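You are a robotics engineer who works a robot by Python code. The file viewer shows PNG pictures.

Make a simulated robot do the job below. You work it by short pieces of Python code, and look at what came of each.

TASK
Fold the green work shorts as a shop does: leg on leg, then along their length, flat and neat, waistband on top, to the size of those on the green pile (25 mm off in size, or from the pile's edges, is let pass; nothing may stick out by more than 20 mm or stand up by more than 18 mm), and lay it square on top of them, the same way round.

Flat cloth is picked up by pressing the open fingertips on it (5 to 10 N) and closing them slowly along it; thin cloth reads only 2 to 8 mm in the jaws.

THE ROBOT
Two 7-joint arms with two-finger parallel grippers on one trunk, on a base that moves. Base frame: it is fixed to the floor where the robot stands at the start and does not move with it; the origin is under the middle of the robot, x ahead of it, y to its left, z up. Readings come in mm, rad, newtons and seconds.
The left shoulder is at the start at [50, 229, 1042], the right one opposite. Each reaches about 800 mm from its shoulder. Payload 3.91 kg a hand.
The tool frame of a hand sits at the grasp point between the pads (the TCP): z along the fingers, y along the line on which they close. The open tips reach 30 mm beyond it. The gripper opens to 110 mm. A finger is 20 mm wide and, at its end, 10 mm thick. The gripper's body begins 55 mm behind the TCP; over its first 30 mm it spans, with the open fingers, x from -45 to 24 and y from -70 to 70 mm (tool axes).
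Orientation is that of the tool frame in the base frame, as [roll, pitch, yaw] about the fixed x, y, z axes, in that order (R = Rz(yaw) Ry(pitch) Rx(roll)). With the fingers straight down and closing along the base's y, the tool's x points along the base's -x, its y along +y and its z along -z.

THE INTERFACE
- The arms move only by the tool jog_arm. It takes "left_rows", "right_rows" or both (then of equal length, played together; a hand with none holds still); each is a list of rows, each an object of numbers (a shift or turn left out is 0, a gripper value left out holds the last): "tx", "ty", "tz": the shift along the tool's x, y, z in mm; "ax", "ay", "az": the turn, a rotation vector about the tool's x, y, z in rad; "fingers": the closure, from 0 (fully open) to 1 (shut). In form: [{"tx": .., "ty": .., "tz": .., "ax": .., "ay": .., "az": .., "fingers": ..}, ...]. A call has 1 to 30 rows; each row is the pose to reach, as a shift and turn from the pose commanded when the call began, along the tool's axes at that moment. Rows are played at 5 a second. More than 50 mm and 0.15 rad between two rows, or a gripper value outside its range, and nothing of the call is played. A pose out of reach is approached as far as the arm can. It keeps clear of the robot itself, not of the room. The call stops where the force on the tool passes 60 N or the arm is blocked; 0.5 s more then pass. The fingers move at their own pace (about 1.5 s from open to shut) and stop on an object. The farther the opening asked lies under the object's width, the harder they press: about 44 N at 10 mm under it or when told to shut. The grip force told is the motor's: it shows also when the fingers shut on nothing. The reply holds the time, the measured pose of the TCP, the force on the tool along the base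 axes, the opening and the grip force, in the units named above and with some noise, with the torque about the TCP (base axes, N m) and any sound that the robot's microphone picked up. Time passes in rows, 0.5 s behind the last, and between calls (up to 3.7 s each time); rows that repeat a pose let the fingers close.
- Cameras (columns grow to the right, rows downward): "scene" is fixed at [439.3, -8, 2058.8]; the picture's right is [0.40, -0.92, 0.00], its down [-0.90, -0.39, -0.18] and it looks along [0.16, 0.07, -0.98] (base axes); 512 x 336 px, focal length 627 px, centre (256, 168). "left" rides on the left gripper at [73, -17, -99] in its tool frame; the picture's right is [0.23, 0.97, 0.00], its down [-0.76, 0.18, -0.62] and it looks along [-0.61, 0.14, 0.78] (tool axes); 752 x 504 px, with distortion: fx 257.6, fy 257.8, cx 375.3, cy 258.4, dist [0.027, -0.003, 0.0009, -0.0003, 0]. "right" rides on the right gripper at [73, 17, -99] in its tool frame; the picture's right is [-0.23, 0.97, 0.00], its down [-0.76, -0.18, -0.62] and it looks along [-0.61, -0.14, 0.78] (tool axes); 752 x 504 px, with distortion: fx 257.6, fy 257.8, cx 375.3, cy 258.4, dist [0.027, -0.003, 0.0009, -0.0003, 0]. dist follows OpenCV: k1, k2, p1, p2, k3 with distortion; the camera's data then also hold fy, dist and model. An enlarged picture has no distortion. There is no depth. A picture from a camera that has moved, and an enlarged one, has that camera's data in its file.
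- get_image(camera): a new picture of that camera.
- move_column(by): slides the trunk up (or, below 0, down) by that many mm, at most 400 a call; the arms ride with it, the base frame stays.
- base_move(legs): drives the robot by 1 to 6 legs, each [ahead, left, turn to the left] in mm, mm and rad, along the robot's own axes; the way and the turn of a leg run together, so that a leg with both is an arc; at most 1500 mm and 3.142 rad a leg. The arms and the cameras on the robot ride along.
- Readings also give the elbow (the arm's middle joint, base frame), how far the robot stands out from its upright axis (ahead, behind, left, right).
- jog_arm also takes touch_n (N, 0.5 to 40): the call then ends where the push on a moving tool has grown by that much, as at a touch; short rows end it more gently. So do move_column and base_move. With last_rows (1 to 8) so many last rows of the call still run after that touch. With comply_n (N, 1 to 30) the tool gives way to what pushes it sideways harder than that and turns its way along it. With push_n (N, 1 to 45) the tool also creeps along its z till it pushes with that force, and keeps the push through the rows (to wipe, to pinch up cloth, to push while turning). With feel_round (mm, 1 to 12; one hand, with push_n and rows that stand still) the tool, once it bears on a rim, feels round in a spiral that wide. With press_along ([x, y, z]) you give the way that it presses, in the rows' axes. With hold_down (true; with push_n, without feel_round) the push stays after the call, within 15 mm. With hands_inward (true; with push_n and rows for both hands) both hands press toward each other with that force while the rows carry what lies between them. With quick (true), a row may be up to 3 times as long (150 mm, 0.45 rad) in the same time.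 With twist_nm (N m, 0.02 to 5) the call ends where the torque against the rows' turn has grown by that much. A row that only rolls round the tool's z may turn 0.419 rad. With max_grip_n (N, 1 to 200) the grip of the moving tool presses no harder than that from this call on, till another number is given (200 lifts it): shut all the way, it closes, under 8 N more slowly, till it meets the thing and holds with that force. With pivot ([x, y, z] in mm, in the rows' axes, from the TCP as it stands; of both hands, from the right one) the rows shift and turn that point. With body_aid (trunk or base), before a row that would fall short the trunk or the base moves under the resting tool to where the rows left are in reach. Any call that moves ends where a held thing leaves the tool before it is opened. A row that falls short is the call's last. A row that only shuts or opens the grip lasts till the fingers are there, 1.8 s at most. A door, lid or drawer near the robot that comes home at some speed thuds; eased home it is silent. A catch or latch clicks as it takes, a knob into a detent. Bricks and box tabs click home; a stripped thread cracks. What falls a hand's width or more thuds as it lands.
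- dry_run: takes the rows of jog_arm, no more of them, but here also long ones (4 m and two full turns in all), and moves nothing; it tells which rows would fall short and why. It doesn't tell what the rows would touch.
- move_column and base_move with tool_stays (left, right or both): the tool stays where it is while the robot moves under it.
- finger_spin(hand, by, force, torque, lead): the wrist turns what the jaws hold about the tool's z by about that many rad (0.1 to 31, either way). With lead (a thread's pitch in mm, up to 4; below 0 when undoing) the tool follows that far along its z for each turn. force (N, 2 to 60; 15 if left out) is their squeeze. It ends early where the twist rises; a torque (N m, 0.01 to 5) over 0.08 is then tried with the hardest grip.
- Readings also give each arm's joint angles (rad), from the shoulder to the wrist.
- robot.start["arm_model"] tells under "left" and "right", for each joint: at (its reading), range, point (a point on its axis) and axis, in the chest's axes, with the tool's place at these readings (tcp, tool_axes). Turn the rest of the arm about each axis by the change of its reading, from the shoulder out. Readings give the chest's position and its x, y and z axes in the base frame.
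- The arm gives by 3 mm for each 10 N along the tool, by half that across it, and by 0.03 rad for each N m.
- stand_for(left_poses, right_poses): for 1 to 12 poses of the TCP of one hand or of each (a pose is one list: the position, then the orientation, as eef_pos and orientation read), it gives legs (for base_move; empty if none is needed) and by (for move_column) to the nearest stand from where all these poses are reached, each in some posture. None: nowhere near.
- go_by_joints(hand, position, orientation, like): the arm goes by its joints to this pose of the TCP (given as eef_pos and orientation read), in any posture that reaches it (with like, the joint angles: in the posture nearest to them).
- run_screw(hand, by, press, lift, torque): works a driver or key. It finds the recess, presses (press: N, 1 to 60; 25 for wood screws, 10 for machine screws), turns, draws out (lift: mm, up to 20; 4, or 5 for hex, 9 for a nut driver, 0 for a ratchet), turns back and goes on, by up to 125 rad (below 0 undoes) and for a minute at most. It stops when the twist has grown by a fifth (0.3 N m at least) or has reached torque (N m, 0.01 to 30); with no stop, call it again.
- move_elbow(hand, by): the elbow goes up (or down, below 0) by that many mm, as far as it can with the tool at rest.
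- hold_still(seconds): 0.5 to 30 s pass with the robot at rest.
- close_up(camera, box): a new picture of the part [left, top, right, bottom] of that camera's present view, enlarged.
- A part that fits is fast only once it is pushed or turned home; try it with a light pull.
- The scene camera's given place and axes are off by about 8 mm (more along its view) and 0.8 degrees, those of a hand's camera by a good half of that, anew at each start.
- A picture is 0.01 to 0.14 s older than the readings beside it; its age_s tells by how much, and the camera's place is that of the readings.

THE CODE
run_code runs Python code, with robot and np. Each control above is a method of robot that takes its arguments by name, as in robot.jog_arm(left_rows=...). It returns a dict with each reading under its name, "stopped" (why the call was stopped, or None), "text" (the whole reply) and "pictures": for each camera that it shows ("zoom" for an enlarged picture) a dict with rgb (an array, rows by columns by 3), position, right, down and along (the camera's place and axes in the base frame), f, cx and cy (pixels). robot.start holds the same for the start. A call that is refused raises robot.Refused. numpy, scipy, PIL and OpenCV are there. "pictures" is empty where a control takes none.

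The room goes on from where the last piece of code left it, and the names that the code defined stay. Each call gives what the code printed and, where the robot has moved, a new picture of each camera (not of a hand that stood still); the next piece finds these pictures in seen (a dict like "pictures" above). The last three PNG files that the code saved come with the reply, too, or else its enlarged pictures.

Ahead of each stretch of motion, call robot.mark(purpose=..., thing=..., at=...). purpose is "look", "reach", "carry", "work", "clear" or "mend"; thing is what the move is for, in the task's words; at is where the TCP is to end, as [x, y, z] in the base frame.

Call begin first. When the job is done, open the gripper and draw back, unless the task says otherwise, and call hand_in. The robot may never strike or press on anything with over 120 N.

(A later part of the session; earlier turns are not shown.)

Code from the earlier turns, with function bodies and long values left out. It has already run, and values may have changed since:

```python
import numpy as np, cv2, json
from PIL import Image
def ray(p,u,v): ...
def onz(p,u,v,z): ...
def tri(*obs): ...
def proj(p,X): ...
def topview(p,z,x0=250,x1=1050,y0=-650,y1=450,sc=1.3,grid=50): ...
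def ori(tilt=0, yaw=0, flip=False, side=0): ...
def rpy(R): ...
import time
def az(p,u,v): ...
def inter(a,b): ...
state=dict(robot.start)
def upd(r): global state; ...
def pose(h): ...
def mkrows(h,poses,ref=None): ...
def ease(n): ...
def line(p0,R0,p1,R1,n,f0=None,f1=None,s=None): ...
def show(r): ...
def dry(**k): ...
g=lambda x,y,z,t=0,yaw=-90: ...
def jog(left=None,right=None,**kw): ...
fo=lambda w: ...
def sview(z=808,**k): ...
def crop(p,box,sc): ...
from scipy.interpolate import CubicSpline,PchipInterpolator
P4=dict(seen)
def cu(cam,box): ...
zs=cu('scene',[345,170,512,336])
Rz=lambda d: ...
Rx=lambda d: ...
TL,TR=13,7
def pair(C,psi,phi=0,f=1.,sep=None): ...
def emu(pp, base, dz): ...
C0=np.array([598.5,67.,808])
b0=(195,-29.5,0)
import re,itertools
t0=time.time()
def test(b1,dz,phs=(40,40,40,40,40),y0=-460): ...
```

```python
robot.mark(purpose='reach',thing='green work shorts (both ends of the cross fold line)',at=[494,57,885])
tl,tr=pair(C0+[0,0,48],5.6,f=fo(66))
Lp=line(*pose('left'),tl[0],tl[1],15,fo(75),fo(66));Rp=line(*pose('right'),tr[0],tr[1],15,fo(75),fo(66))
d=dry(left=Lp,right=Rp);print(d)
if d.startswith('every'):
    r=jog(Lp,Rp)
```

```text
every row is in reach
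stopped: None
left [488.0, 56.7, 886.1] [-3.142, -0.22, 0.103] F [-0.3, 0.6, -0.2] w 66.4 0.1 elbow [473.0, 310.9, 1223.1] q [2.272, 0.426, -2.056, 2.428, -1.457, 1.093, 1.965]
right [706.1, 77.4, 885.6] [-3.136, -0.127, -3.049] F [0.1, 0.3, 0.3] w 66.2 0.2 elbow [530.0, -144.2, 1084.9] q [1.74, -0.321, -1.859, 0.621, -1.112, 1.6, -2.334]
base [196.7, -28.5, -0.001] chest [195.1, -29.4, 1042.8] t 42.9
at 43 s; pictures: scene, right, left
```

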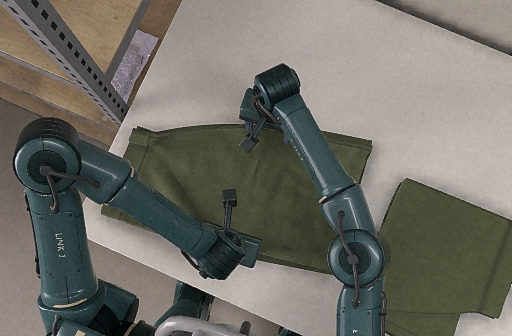

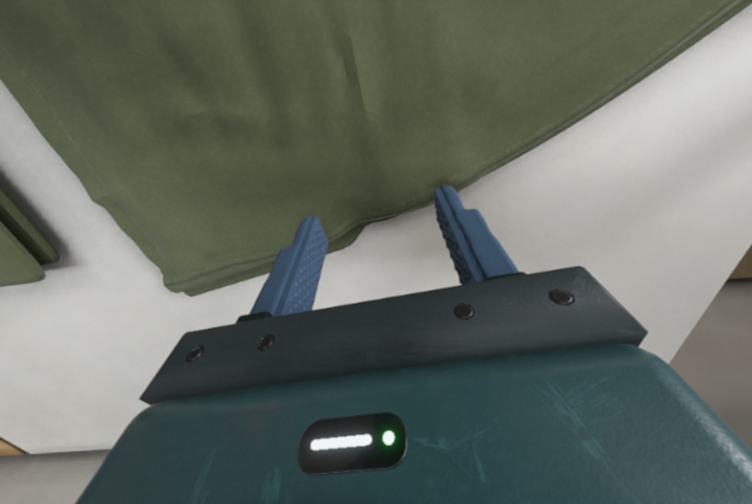

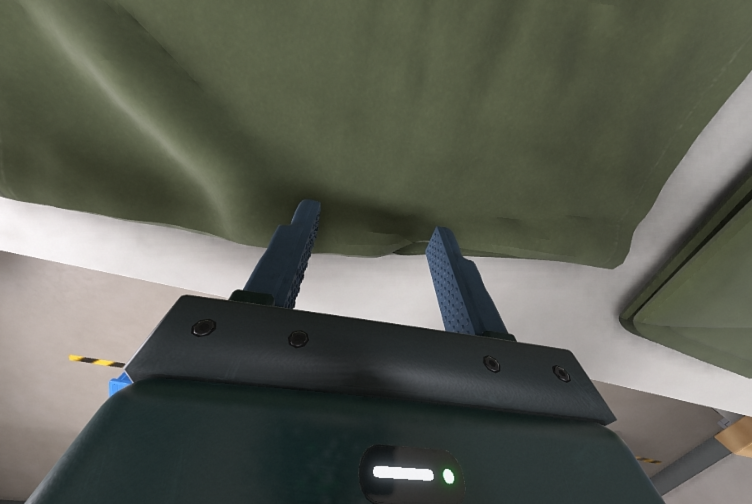

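```python
P5=dict(seen)
def tv2(p,z,box,sc,marks=(),grid=25):
    x0,x1,y0,y1=box;im=topview(p,z,x0,x1,y0,y1,sc,grid)
    for poly in marks:
        pts=np.array([[(y1-q[1])*sc,(x1-q[0])*sc] for q in poly]).round().astype(np.int32);cv2.polylines(im,[pts],True,(255,0,255),1)
    return im
def feet(p,R,w):
    tip=p+30*R[:,2];return [[tip+R[:,0]*a+R[:,1]*s*(w/2+b) for a,b in((-10,0),(10,0),(10,10),(-10,10))] for s in(-1,1)]
gl,gr=pair(C0,5.6)
mk=feet(gl[0],gl[1],66)+feet(gr[0],gr[1],66)
Image.fromarray(tv2(P5['left'],810,(400,600,-200,360),2.5,mk)).save('a.png')
Image.fromarray(tv2(P5['right'],810,(600,820,-200,360),2.5,mk)).save('b.png')
print('waist/seam corner',tri((P5['left'],8,197),(P4['left'],470,214)))
print('hem inner',tri((P5['left'],621,267),(P4['right'],221,198)))
```

```text
waist/seam corner (array([386. , 346.1, 765.1]), [9.2, 9.2])
hem inner (array([ 509.8, -145.9,  820.6]), [2.5, 2.5])
at 43 s; pictures: a.png, b.png
```

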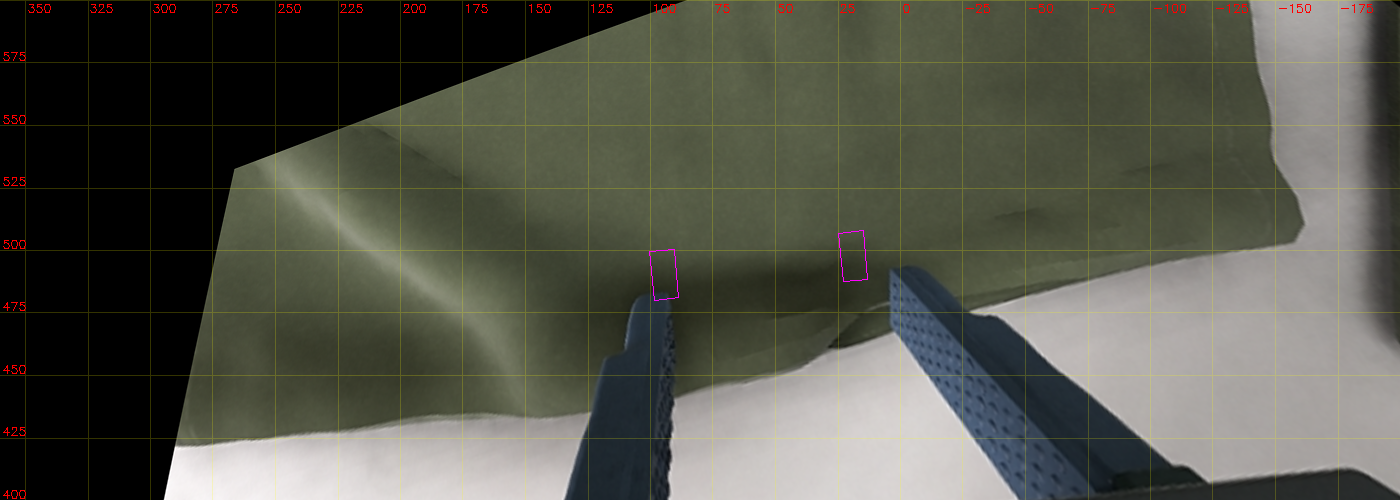

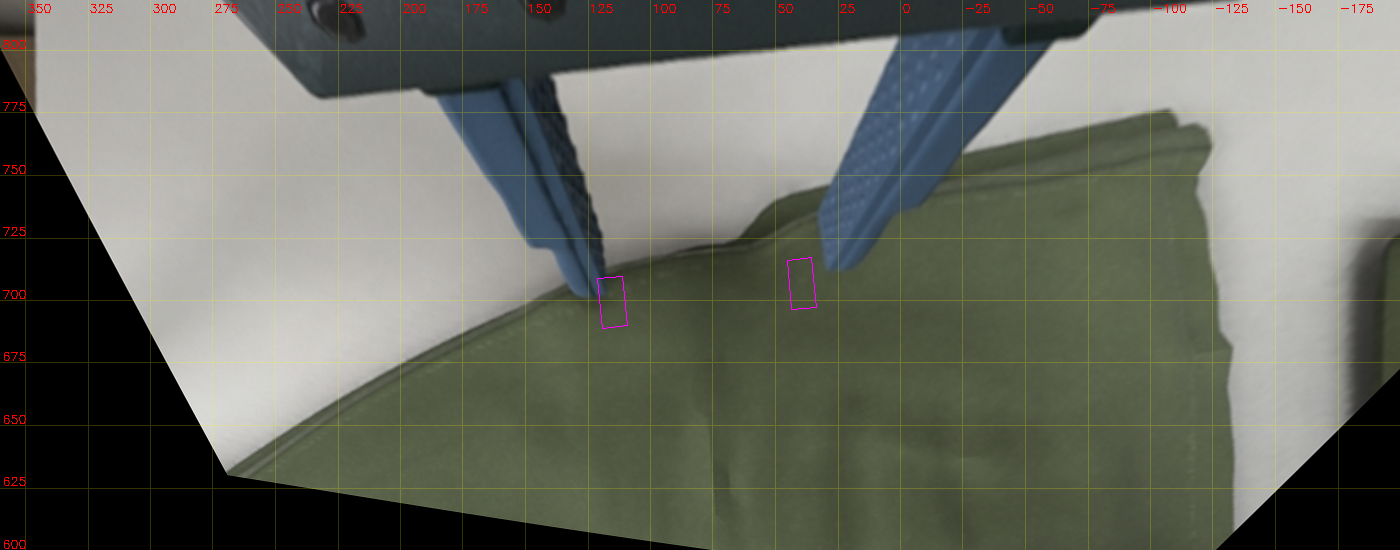

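```python
SEP=203.3;PSI=6.5;C0=np.array([594,65.5,808.])
robot.mark(purpose='reach',thing='green work shorts (both ends of the cross fold line)',at=[487,54,840])
seq=[pair([594,65.5,z],PSI,f=fo(66)) for z in (846,836,828,823,819,815,811,808,805,802)]
r=jog([s[0] for s in seq],[s[1] for s in seq],touch_n=4)
```

```text
stopped: stopped in row 10 (left hand): the force on the tool changed by as much as was asked; the commanded pose now lies on the row's line, as far along as the tool got
left [486.3, 52.1, 838.8] [-3.138, -0.229, 0.108] F [0.0, 0.3, 2.8] w 66.4 0.6 elbow [500.0, 283.0, 1202.0] q [2.164, 0.328, -2.154, 2.428, -1.667, 1.038, 2.131]
right [698.8, 77.8, 839.1] [-3.14, -0.119, -3.028] F [-0.1, 0.4, 1.1] w 66.2 0.1 elbow [535.0, -152.1, 1066.0] q [1.67, -0.291, -1.89, 0.714, -1.155, 1.501, -2.304]
base [196.7, -28.5, -0.001] chest [195.1, -29.5, 1043.5] t 46.0
at 46 s; pictures: scene, right, left
```

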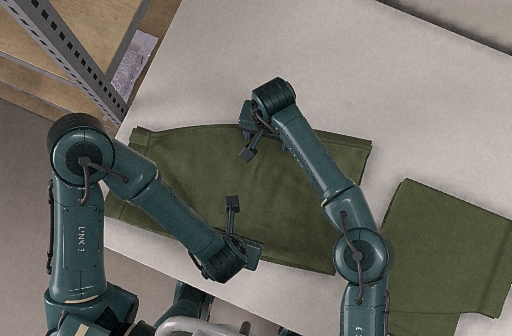

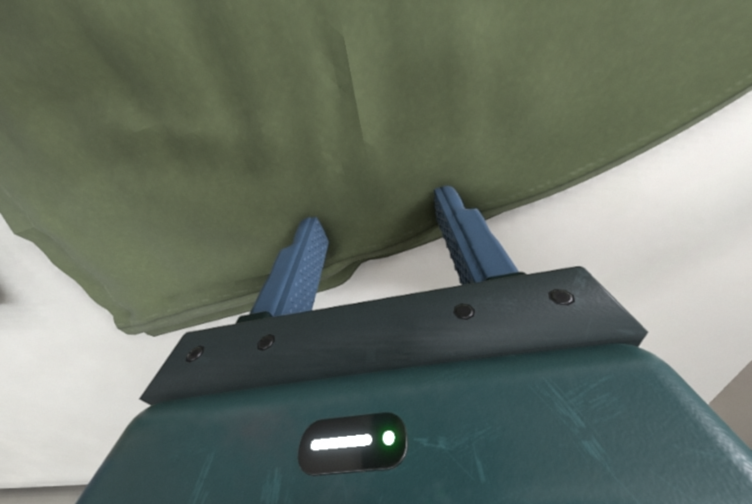

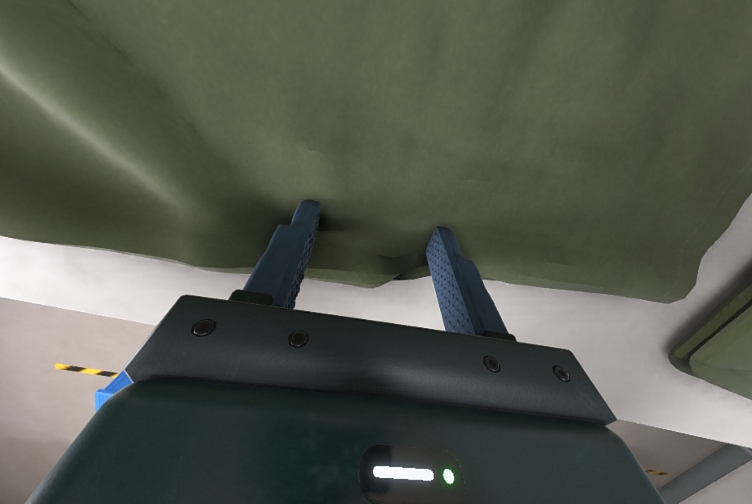

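```python
robot.mark(purpose='work',thing='green work shorts (pinch up the cross fold)',at=[486,53,838])
ws=[66]*4+list(np.linspace(62,0,16))+[0]
rows=[{'fingers':round(float(fo(w)),4)} for w in ws]
r=upd(robot.jog_arm(left_rows=rows,right_rows=rows,push_n=8));show(r)
a=cu('left',[270,130,480,300]);b=cu('right',[270,130,480,300])
Image.fromarray(np.vstack([a['rgb'],b['rgb']])).save('a.png')
```

```text
stopped: None
left [487.3, 52.0, 838.2] [3.133, -0.234, 0.11] F [0.8, -0.4, 8.3] w 7.3 21.2 elbow [499.9, 286.0, 1199.9] q [2.157, 0.337, -2.155, 2.431, -1.686, 1.035, 2.133]
right [698.1, 78.0, 837.9] [3.135, -0.117, -3.027] F [-1.0, 1.7, 8.2] w 8.6 21.4 elbow [536.2, -153.8, 1065.0] q [1.667, -0.284, -1.885, 0.724, -1.159, 1.492, -2.302]
base [196.7, -28.5, -0.001] chest [194.3, -29.7, 1043.8] t 56.7
at 57 s; pictures: scene, right, left, a.png
```

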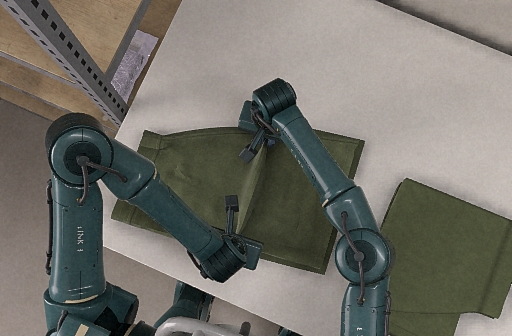

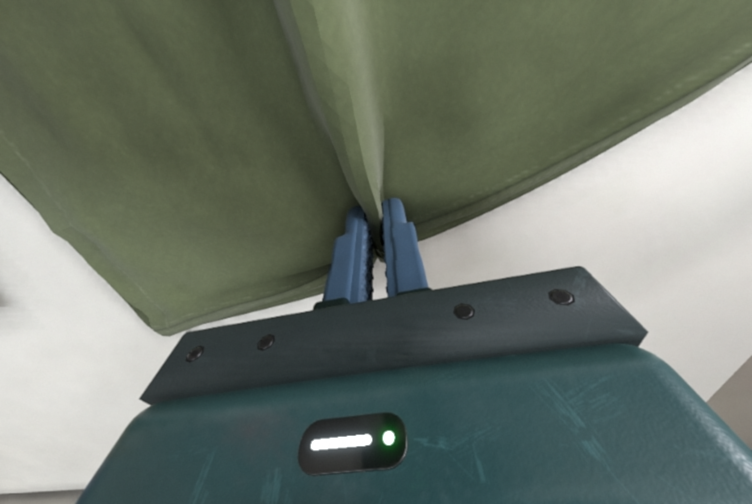

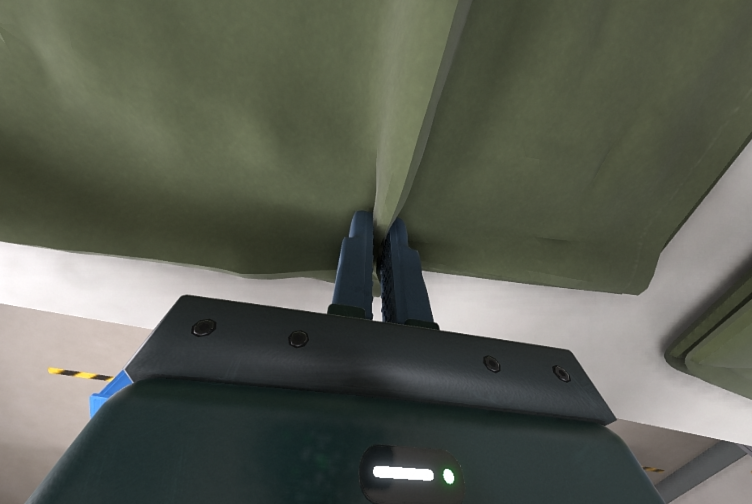

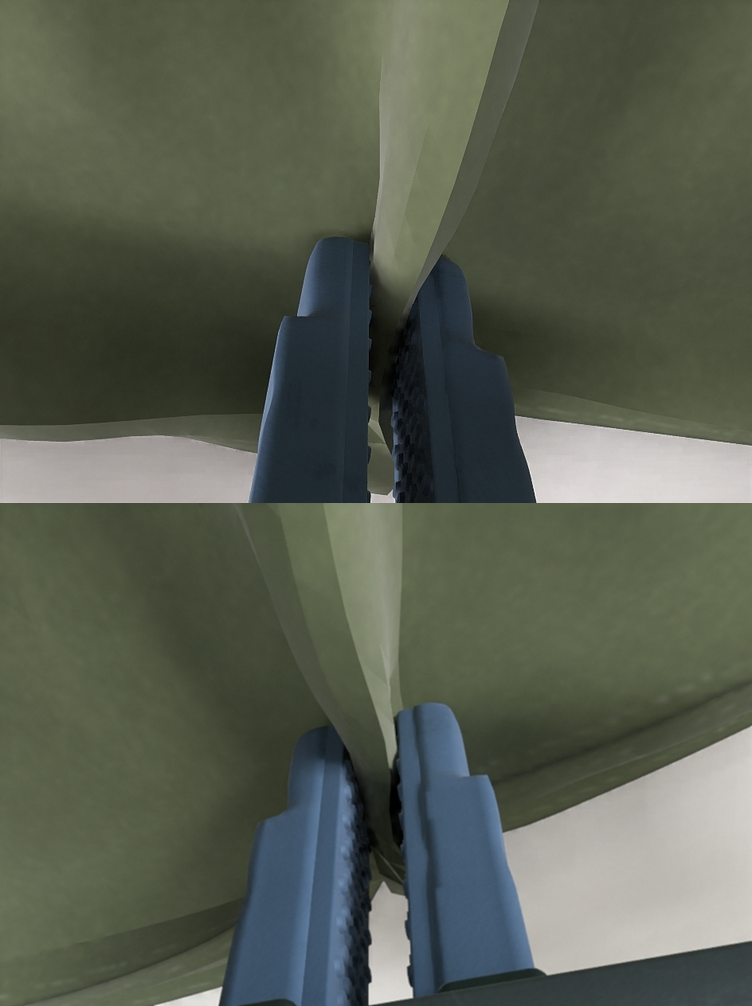

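```python
robot.mark(purpose='work',thing='green work shorts (fold along their length)',at=[487,53,945])
seq=[pair([594,65.3,810+105*t],PSI) for t in ease(9)]
d=dry(left=[s[0] for s in seq],right=[s[1] for s in seq]);print(d)
r=jog([s[0] for s in seq],[s[1] for s in seq])
```

```text
every row is in reach
stopped: None
left [487.3, 53.6, 940.5] [-3.136, -0.218, 0.115] F [1.4, 0.7, -0.8] w 7.3 20.6 elbow [450.0, 325.0, 1242.0] q [2.365, 0.48, -1.936, 2.379, -1.246, 1.196, 1.852]
right [699.7, 77.6, 941.6] [-3.138, -0.124, -3.028] F [-1.6, 0.3, -0.5] w 8.1 19.9 elbow [525.2, -144.9, 1114.1] q [1.829, -0.314, -1.791, 0.623, -1.098, 1.689, -2.335]
base [196.7, -28.5, -0.001] chest [195.0, -29.5, 1044.4] t 59.1
at 59 s; pictures: scene, right, left
```

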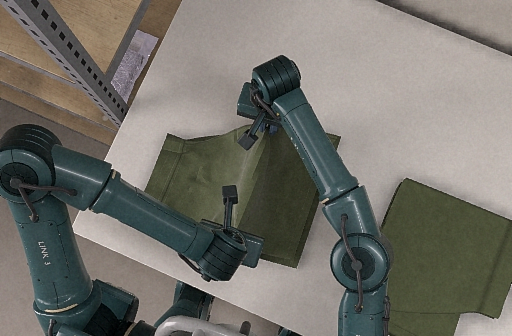

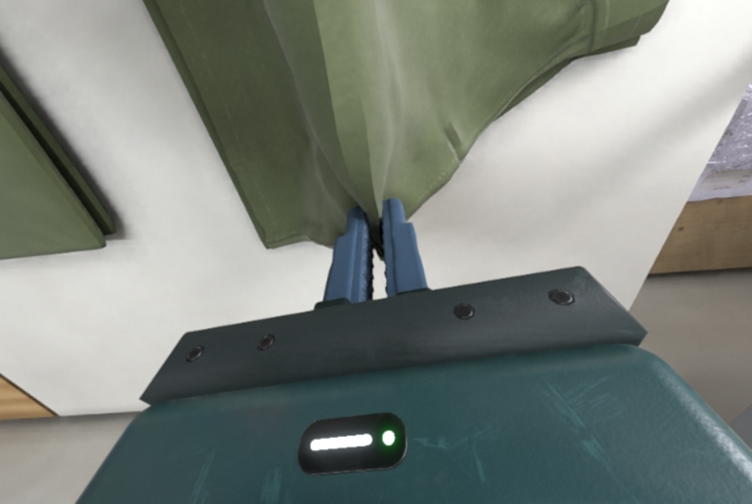

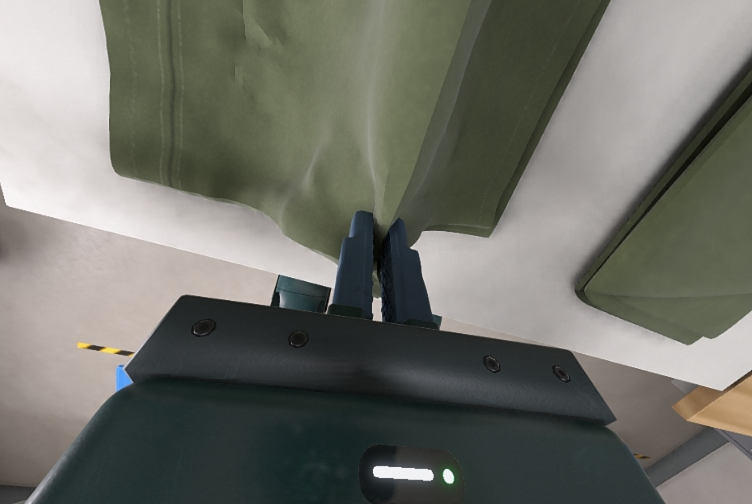

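```python
robot.mark(purpose='work',thing='green work shorts (fold along their length)',at=[487,53,1115])
r=upd(robot.move_column(by=170));show(r)
```

```text
stopped: None
left [487.4, 52.9, 1109.9] [-3.136, -0.218, 0.115] F [1.1, 0.8, -1.3] w 7.3 20.4 elbow [450.0, 324.0, 1412.0] q [2.368, 0.475, -1.937, 2.377, -1.243, 1.192, 1.852]
right [699.0, 77.0, 1110.0] [-3.137, -0.126, -3.028] F [-1.5, 0.2, -0.9] w 8.1 19.5 elbow [525.1, -146.0, 1284.9] q [1.836, -0.312, -1.81, 0.632, -1.079, 1.681, -2.335]
base [196.7, -28.5, -0.001] chest [195.2, -29.2, 1213.8] t 61.8
at 62 s; pictures: scene, right, left
```

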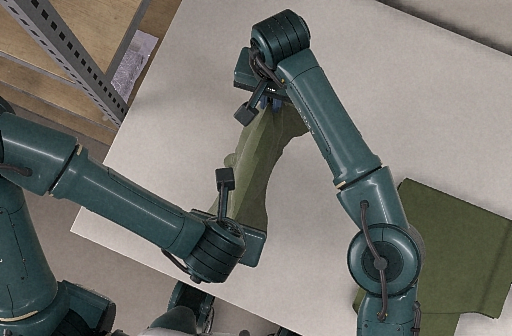

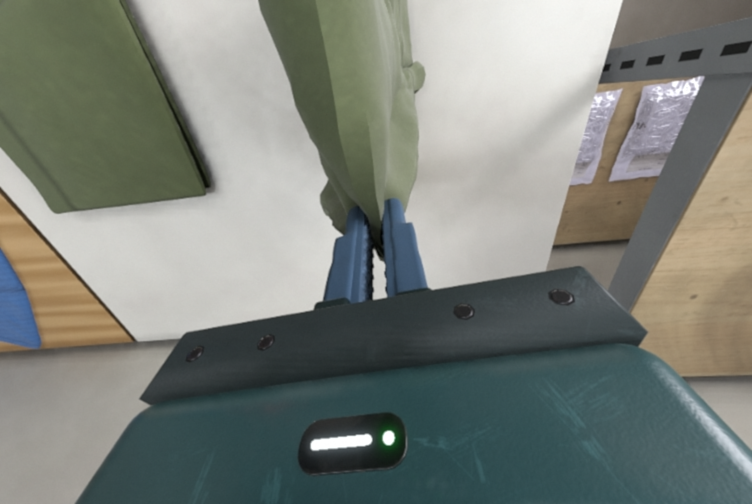

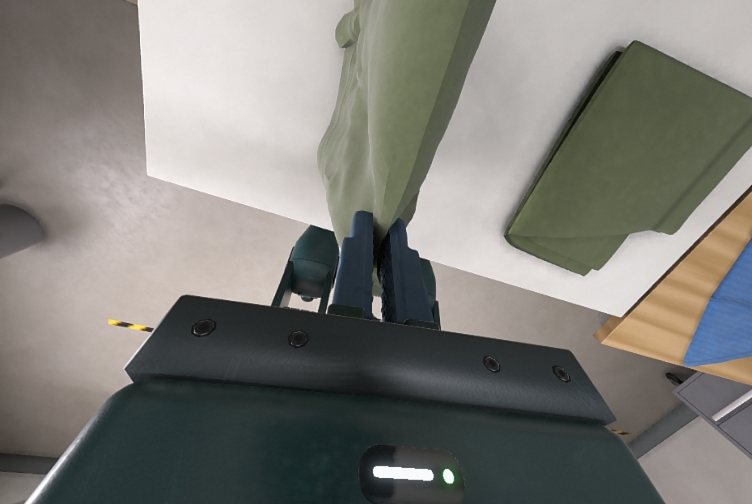

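```python
P6=dict(seen)
zl=cu('left',[490,30,752,290]);zr=cu('right',[0,0,230,230])
Image.fromarray(tv2(zl,821,(400,780,-520,-160),2.5)).save('a.png')
Image.fromarray(tv2(zr,821,(400,780,-520,-160),2.5)).save('b.png')
print('far-left',tri((P6['left'],634,40),(P6['right'],205,194)),'near waist',tri((P6['left'],668,235),(zs,1458/3,900/3)))
def pair(C,psi,phi=0,f=1.,sep=None):
    sep=SEP if sep is None else sep
    M=Rz(psi)@Rx(phi);C=np.array(C,float);out=[]
    for sg,R in((-1,ori(TL,180)),(1,ori(-TR,0))):
        Rw=M@R;tip=C+sg*M[:,0]*sep/2;out.append((tip-30*Rw[:,2],Rw,f))
    return out
SEP=202.5
b1=(175,-75,-33)
Cend=emu([(np.array([598,-455,1105.]),np.eye(3),1)],b1,0)[0][0];print(Cend)
u=[0,.3,.6,1];fc=CubicSpline(u,np.array([[594,65,1081],[585,5,1098],[625,-55,1105],Cend]))
s=ease(28)
turn=[pair(fc(t),6.5+(-147-6.5)*t,38*max(0,(t-.45)/.55)**1.3) for t in s]
print(dry(left=[q[0] for q in turn],right=[q[1] for q in turn]))
```

```text
far-left (array([ 731.2, -198.1,  836.8]), [2.1, 2.1]) near waist (array([ 557.6, -462.6,  825.6]), [3.7, 3.7])
[ 756.92048355 -117.51250401 1105.        ]
every row is in reach
at 66 s; pictures: scene, a.png, b.png
```

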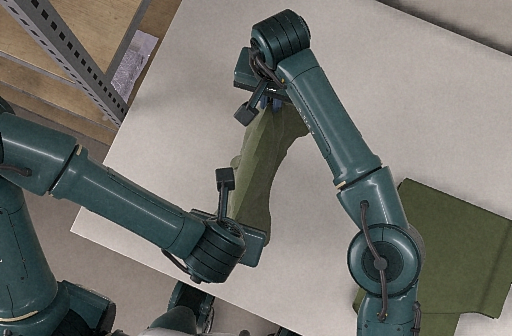

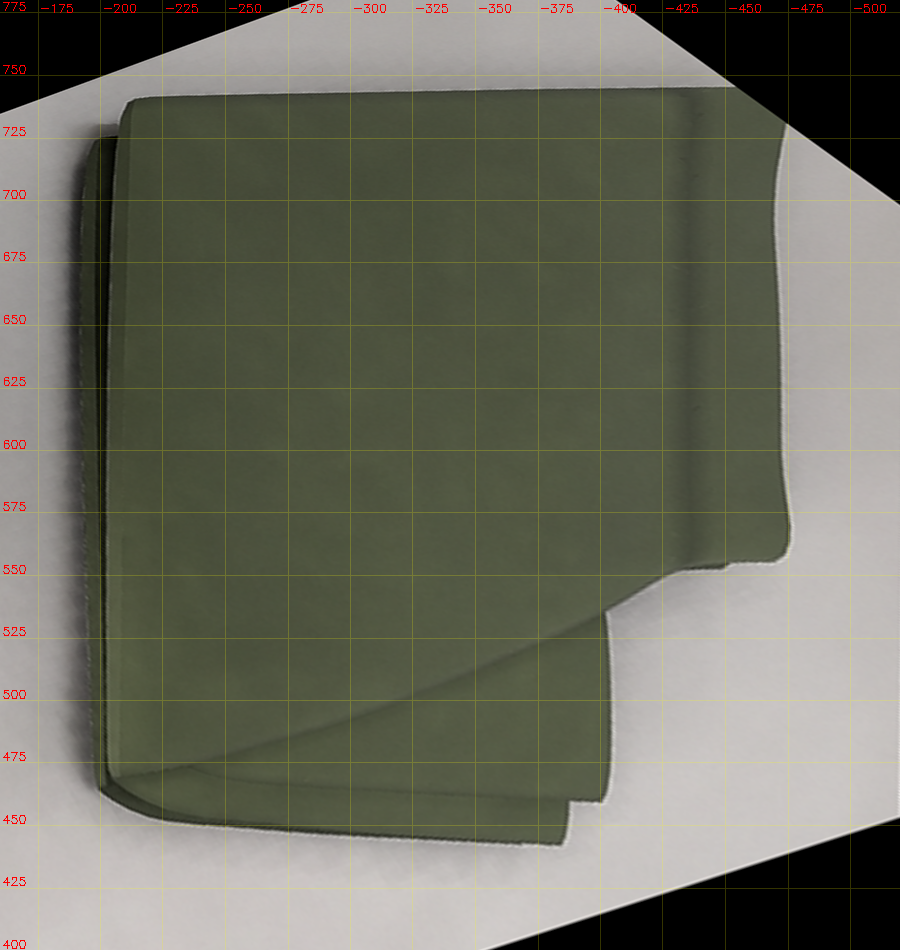

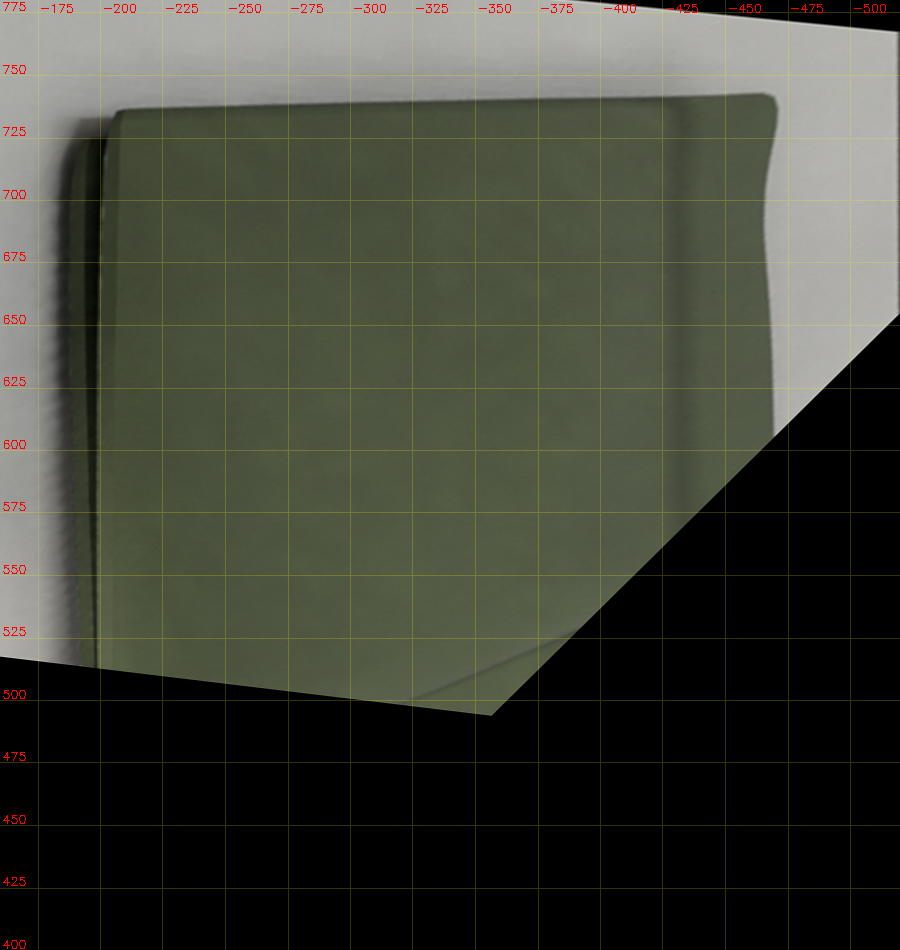

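```python
robot.mark(purpose='carry',thing='folded green work shorts to the green pile',at=[708,-436,1127])
r=jog([q[0] for q in turn],[q[1] for q in turn])
# the leg is an arc: find the way along the robot's own axes that ends at the stand
th=np.radians(b1[2]);dxy=np.array(b1[:2])-np.array(state['chest position'][:2])
A=np.array([[np.sin(th),-(1-np.cos(th))],[1-np.cos(th),np.sin(th)]])/th
leg=np.linalg.solve(A,dxy);print(dxy,leg)
```

```text
stopped: None
left [837.3, -43.9, 1128.5] [-2.466, -0.176, -2.709] F [-0.8, 0.1, -0.6] w 6.6 18.5 elbow [554.2, 226.1, 1235.0] q [1.63, 0.154, -1.44, 0.752, -1.145, 1.206, -2.103]
right [660.0, -158.9, 1129.5] [2.47, -0.098, 0.654] F [0.8, 0.0, -1.9] w 7.3 14.7 elbow [466.0, -312.0, 1425.0] q [2.374, 0.22, -2.248, 1.909, -1.478, 1.374, 0.813]
base [196.7, -28.5, -0.001] chest [195.2, -29.4, 1213.6] t 72.1
[-20.2 -45.6] [ -6.50662136 -50.14958965]
at 72 s; pictures: scene, right, left
```

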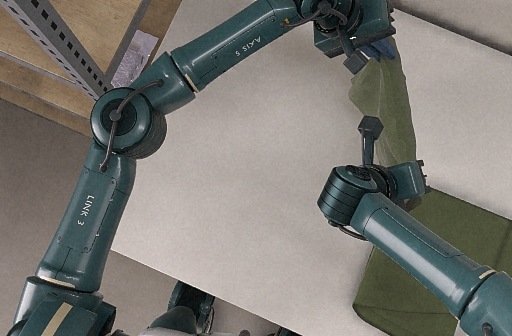

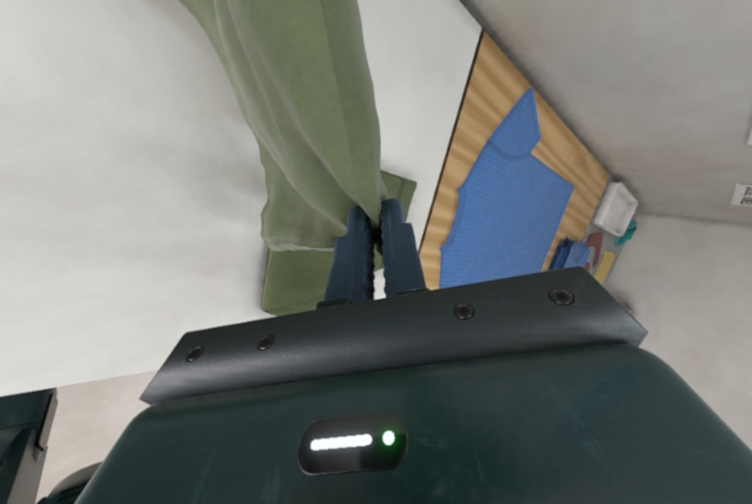

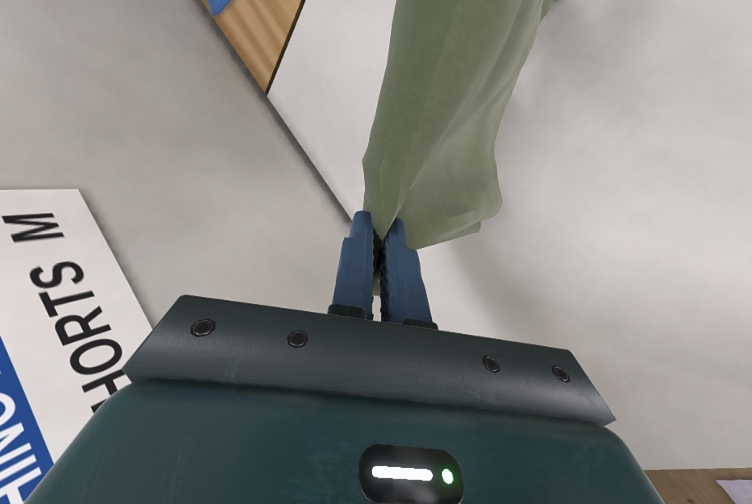

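```python
r=upd(robot.base_move(legs=[[float(leg[0]),float(leg[1]),float(th)]]));show(r)
a=cu('left',[270,130,480,300]);b=cu('right',[270,130,480,300])
Image.fromarray(np.vstack([a['rgb'],b['rgb']])).save('a.png')
for h in('left','right'):
    p,R=pose(h);print(h,'tip',(p+30*R[:,2]).round(1))
```

```text
stopped: None
left [709.6, -432.5, 1129.4] [-2.466, -0.177, 3.012] F [-1.0, 0.6, -0.8] w 6.6 18.3 elbow [616.1, -52.0, 1235.0] q [1.632, 0.157, -1.442, 0.759, -1.147, 1.203, -2.098]
right [498.1, -434.7, 1129.6] [2.472, -0.098, 0.091] F [1.3, -0.5, -2.0] w 7.0 14.4 elbow [252.1, -460.0, 1425.1] q [2.375, 0.22, -2.248, 1.911, -1.478, 1.372, 0.812]
base [173.9, -76.2, -0.568] chest [175.3, -76.5, 1213.7] t 75.7
left tip [ 703.1 -450.6 1106.4]
right tip [ 502.1 -453.  1106.2]
at 76 s; pictures: scene, right, left, a.png
```

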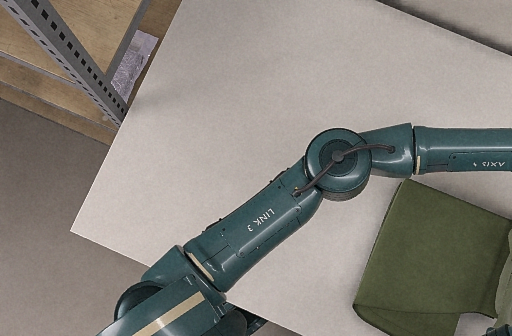

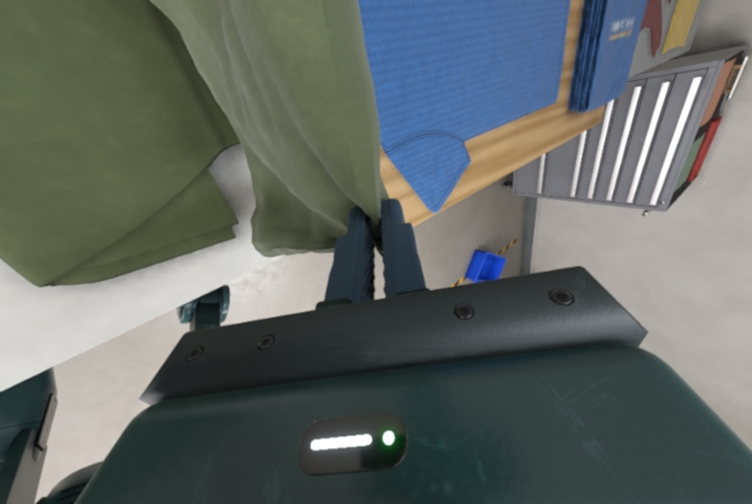

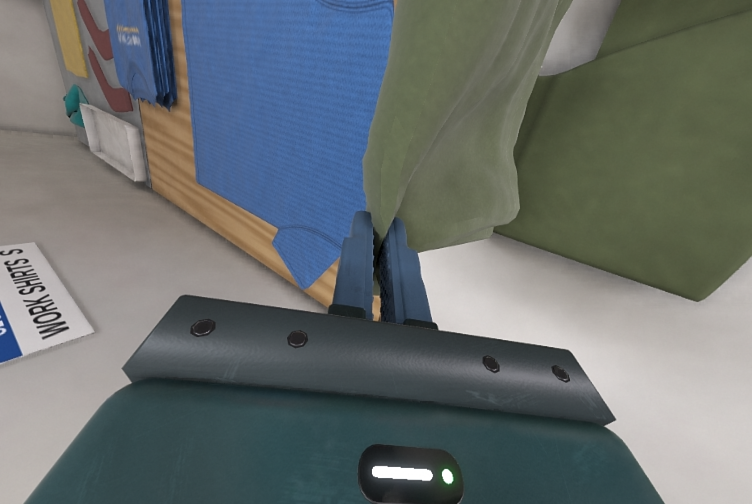

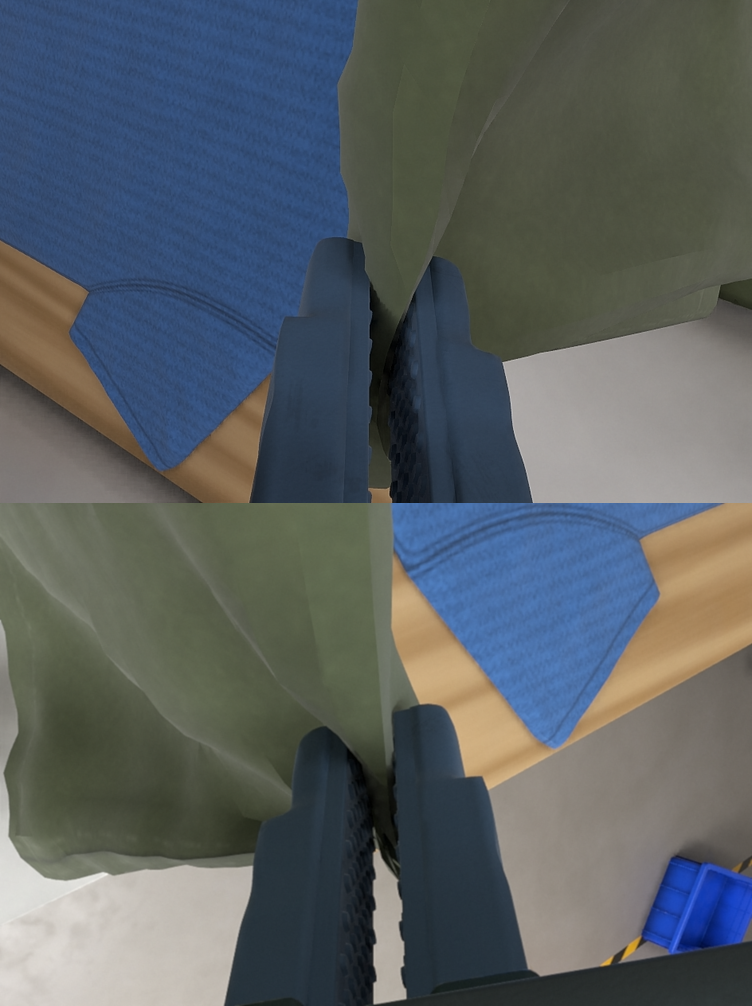

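```python
P7=dict(seen)
for z in (940,930): print('hem outer',onz(P7['right'],256,249,z).round(),'hem mid',onz(P7['right'],245,160,z).round(),'hem inner',onz(P7['left'],516,215,z).round(),onz(P7['left'],492,235,z).round())
print('waist?',onz(P7['left'],494,232,865).round(),onz(P7['left'],540,65,865).round(),onz(P7['left'],560,20,865).round())
print('pile far-left',onz(P7['left'],700,300,826).round(),'far waist',onz(P7['left'],497,233,826).round(),'near fold',onz(P7['right'],45,286,822).round())
a=cu('left',[440,0,640,260]);b=cu('right',[130,0,330,270]);c=cu('scene',[440,220,512,336])
Image.fromarray(np.vstack([a['rgb'],b['rgb']])).save('a.png');Image.fromarray(c['rgb']).save('b.png')
```

```text
hem outer [ 456. -402.  940.] hem mid [ 539. -429.  940.] hem inner [ 698. -397.  940.] [ 725. -409.  940.]
hem outer [ 452. -402.  930.] hem mid [ 539. -431.  930.] hem inner [ 700. -397.  930.] [ 727. -410.  930.]
waist? [ 737. -416.  865.] [ 559. -445.  865.] [ 523. -444.  865.]
pile far-left [ 738. -210.  826.] far waist [ 745. -416.  826.] near fold [ 469. -214.  822.]
at 79 s; pictures: a.png, b.png
```

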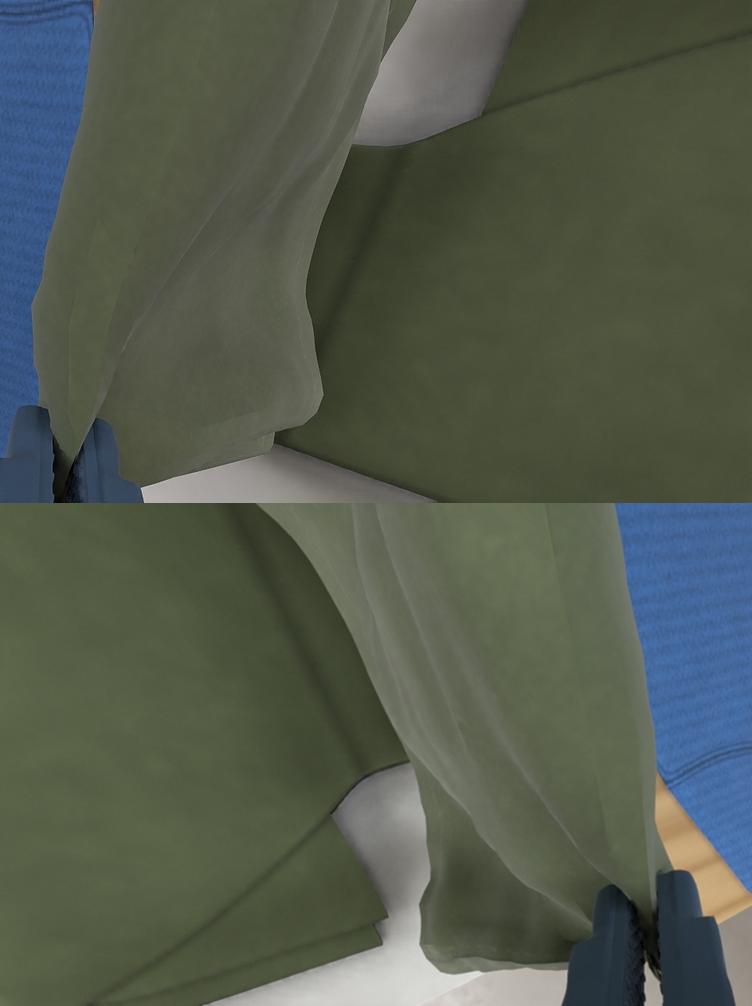

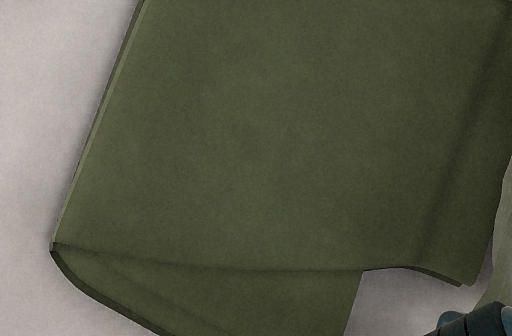

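```python
def laypath(y0,n=30,ph0=42):
    K=np.array([[-452,1106],[y0,1076],[y0+20,1020],[-452,998],[-390,985],[-330,953],[-280,905],[-250,866],[-231,845]],float)
    ph=np.array([38,ph0,ph0,ph0,41,40,40,40,40.])
    d=np.r_[0,np.cumsum(np.linalg.norm(np.diff(K,axis=0),axis=1))];d/=d[-1]
    fk=PchipInterpolator(d,K);fp=PchipInterpolator(d,ph)
    return [pair([601.5,*fk(t)],-180,float(fp(t))) for t in ease(n)]
for y0,ph0 in((-500,42),(-500,50),(-490,45),(-480,45)):
    lp=laypath(y0,ph0=ph0);print(y0,ph0,dry(left=[q[0] for q in lp],right=[q[1] for q in lp]))
```

```text
-500 42 every row is in reach
-500 50 every row is in reach
-490 45 every row is in reach
-480 45 every row is in reach
at 79 s; pictures: scene
```

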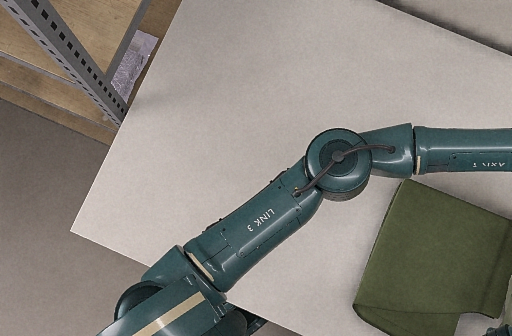

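```python
robot.mark(purpose='carry',thing='folded green work shorts onto the green pile',at=[709,-212,867])
lp=laypath(-502,n=34,ph0=44)
k=next(i for i,q in enumerate(lp) if (q[0][0]+30*q[0][1][:,2])[1]>-335 );print(k)
r=jog([q[0] for q in lp[:k+1]],[q[1] for q in lp[:k+1]])
for h in('left','right'):
    p,R=pose(h);print(h,'tip',(p+30*R[:,2]).round(1))
```

```text
21
stopped: None
left [709.2, -305.0, 970.5] [-2.43, -0.171, 2.995] F [-0.7, -0.5, -0.2] w 6.6 18.1 elbow [644.0, 93.0, 1148.0] q [1.311, 0.63, -1.475, 1.328, -1.232, 0.916, -2.166]
right [496.6, -304.4, 970.9] [2.44, -0.093, 0.073] F [1.4, -1.0, -1.3] w 7.0 13.7 elbow [374.2, -405.1, 1291.0] q [1.861, -0.138, -2.133, 1.805, -1.716, 1.571, 1.299]
base [173.8, -76.3, -0.568] chest [174.8, -76.9, 1214.0] t 83.9
left tip [ 702.5 -323.8  948.1]
right tip [ 500.1 -323.6  948.1]
at 84 s; pictures: scene, right, left
```

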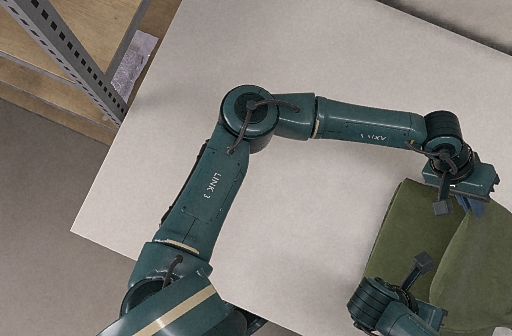

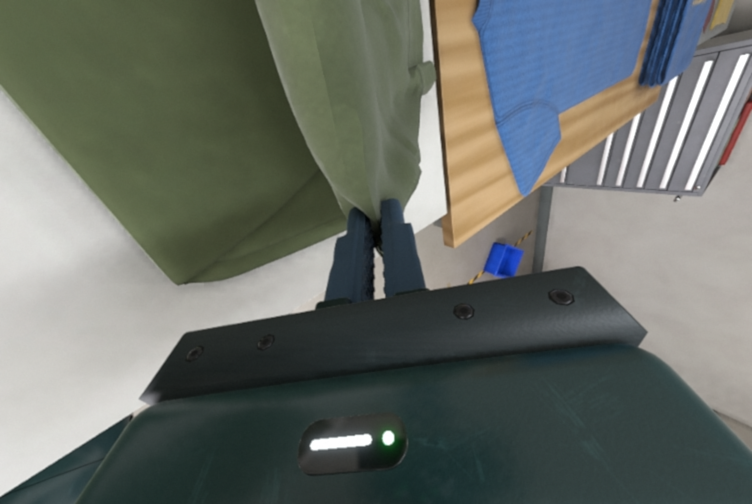

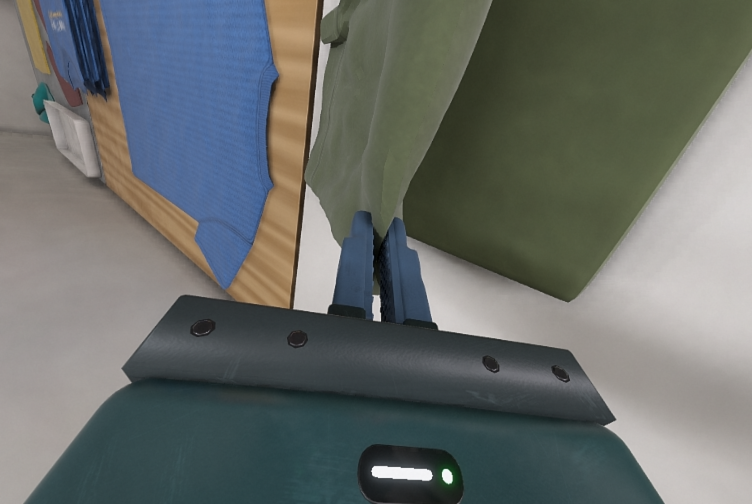

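```python
r=jog([q[0] for q in lp[k+1:]],[q[1] for q in lp[k+1:]])
for h in('left','right'):
    p,R=pose(h);print(h,'tip',(p+30*R[:,2]).round(1))
zs2=cu('scene',[345,160,512,336])
Image.fromarray(tv2(zs2,835,(400,780,-520,-160),2.5)).save('a.png')
```

```text
stopped: None
left [709.9, -212.9, 868.8] [-2.426, -0.169, 2.995] F [-0.8, -1.9, 2.0] w 6.8 17.5 elbow [624.0, 160.0, 1109.9] q [1.084, 0.817, -1.484, 1.386, -1.166, 0.791, -2.436]
right [495.9, -212.6, 868.9] [2.437, -0.091, 0.082] F [1.2, -2.5, 0.9] w 7.3 15.0 elbow [393.9, -344.1, 1153.9] q [1.395, -0.349, -2.107, 1.485, -1.984, 1.749, 1.34]
base [173.8, -76.3, -0.568] chest [174.3, -77.1, 1214.6] t 87.0
left tip [ 703.3 -231.8  846.5]
right tip [ 499.6 -231.8  846.1]
at 87 s; pictures: scene, right, left, a.png
```

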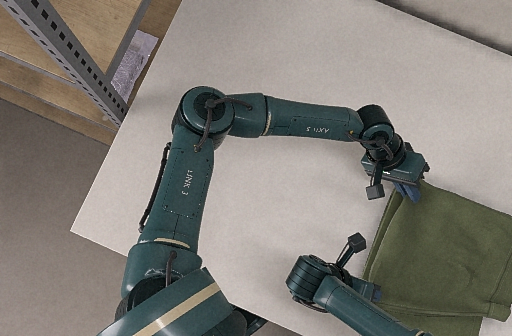

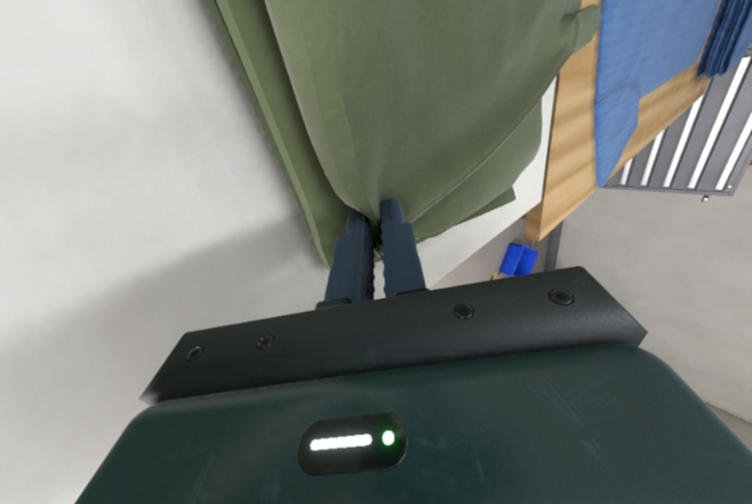

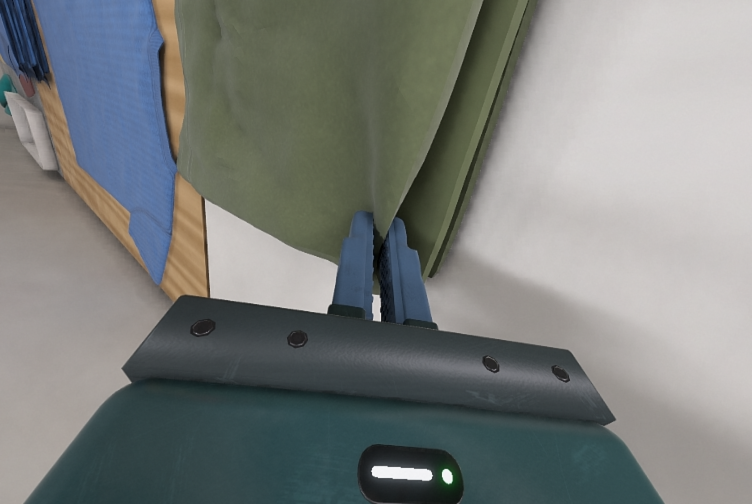

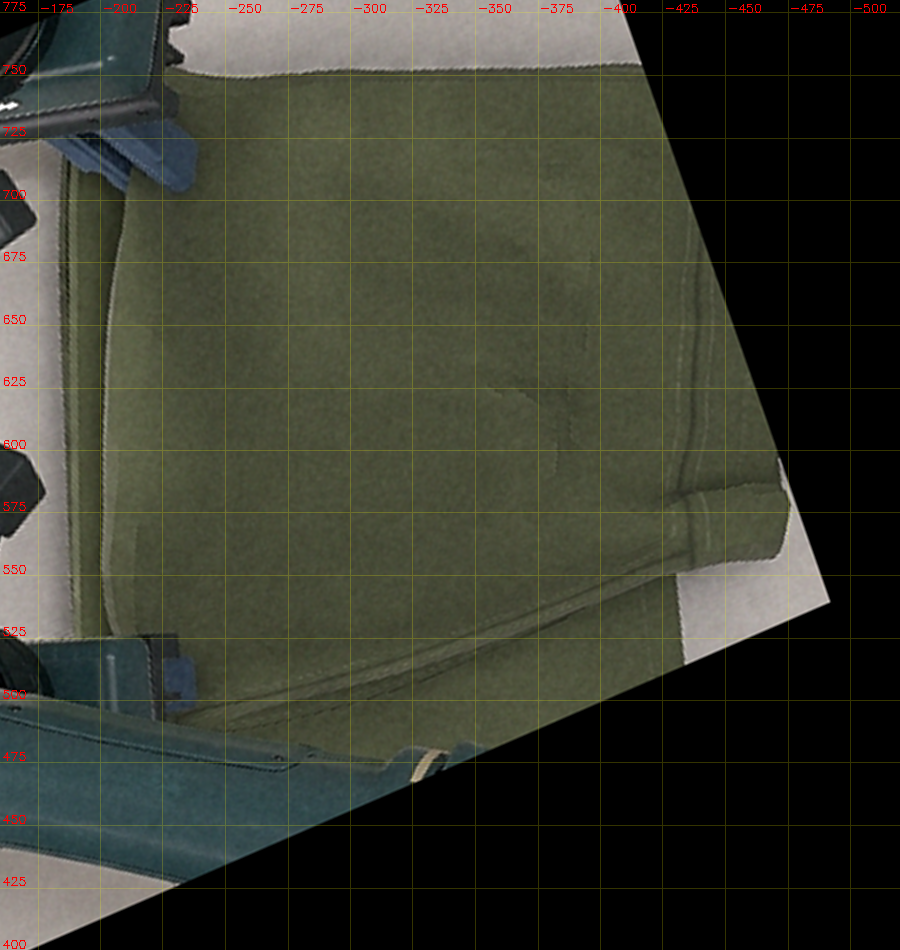

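```python
P8=dict(seen)
a=cu('right',[380,0,640,260]);b=cu('right',[290,150,450,290]);c=cu('left',[150,0,420,290]);d=cu('left',[300,160,480,310])
Image.fromarray(np.hstack([np.vstack([a['rgb'],b['rgb']]),np.vstack([c['rgb'],d['rgb']])])).save('a.png')
zs3=cu('scene',[400,240,512,336]);Image.fromarray(zs3['rgb']).resize((1280,840),Image.LANCZOS).save('b.png')
Image.fromarray(tv2(P8['right'],828,(400,700,-520,-160),2.5)).save('c.png')
show(state)
```

```text
stopped: None
left [709.9, -212.9, 868.8] [-2.426, -0.169, 2.995] F [-0.8, -1.9, 2.0] w 6.8 17.5 elbow [624.0, 160.0, 1109.9] q [1.084, 0.817, -1.484, 1.386, -1.166, 0.791, -2.436]
right [495.9, -212.6, 868.9] [2.437, -0.091, 0.082] F [1.2, -2.5, 0.9] w 7.3 15.0 elbow [393.9, -344.1, 1153.9] q [1.395, -0.349, -2.107, 1.485, -1.984, 1.749, 1.34]
base [173.8, -76.3, -0.568] chest [174.3, -77.1, 1214.6] t 87.0
at 87 s; pictures: a.png, b.png, c.png
```

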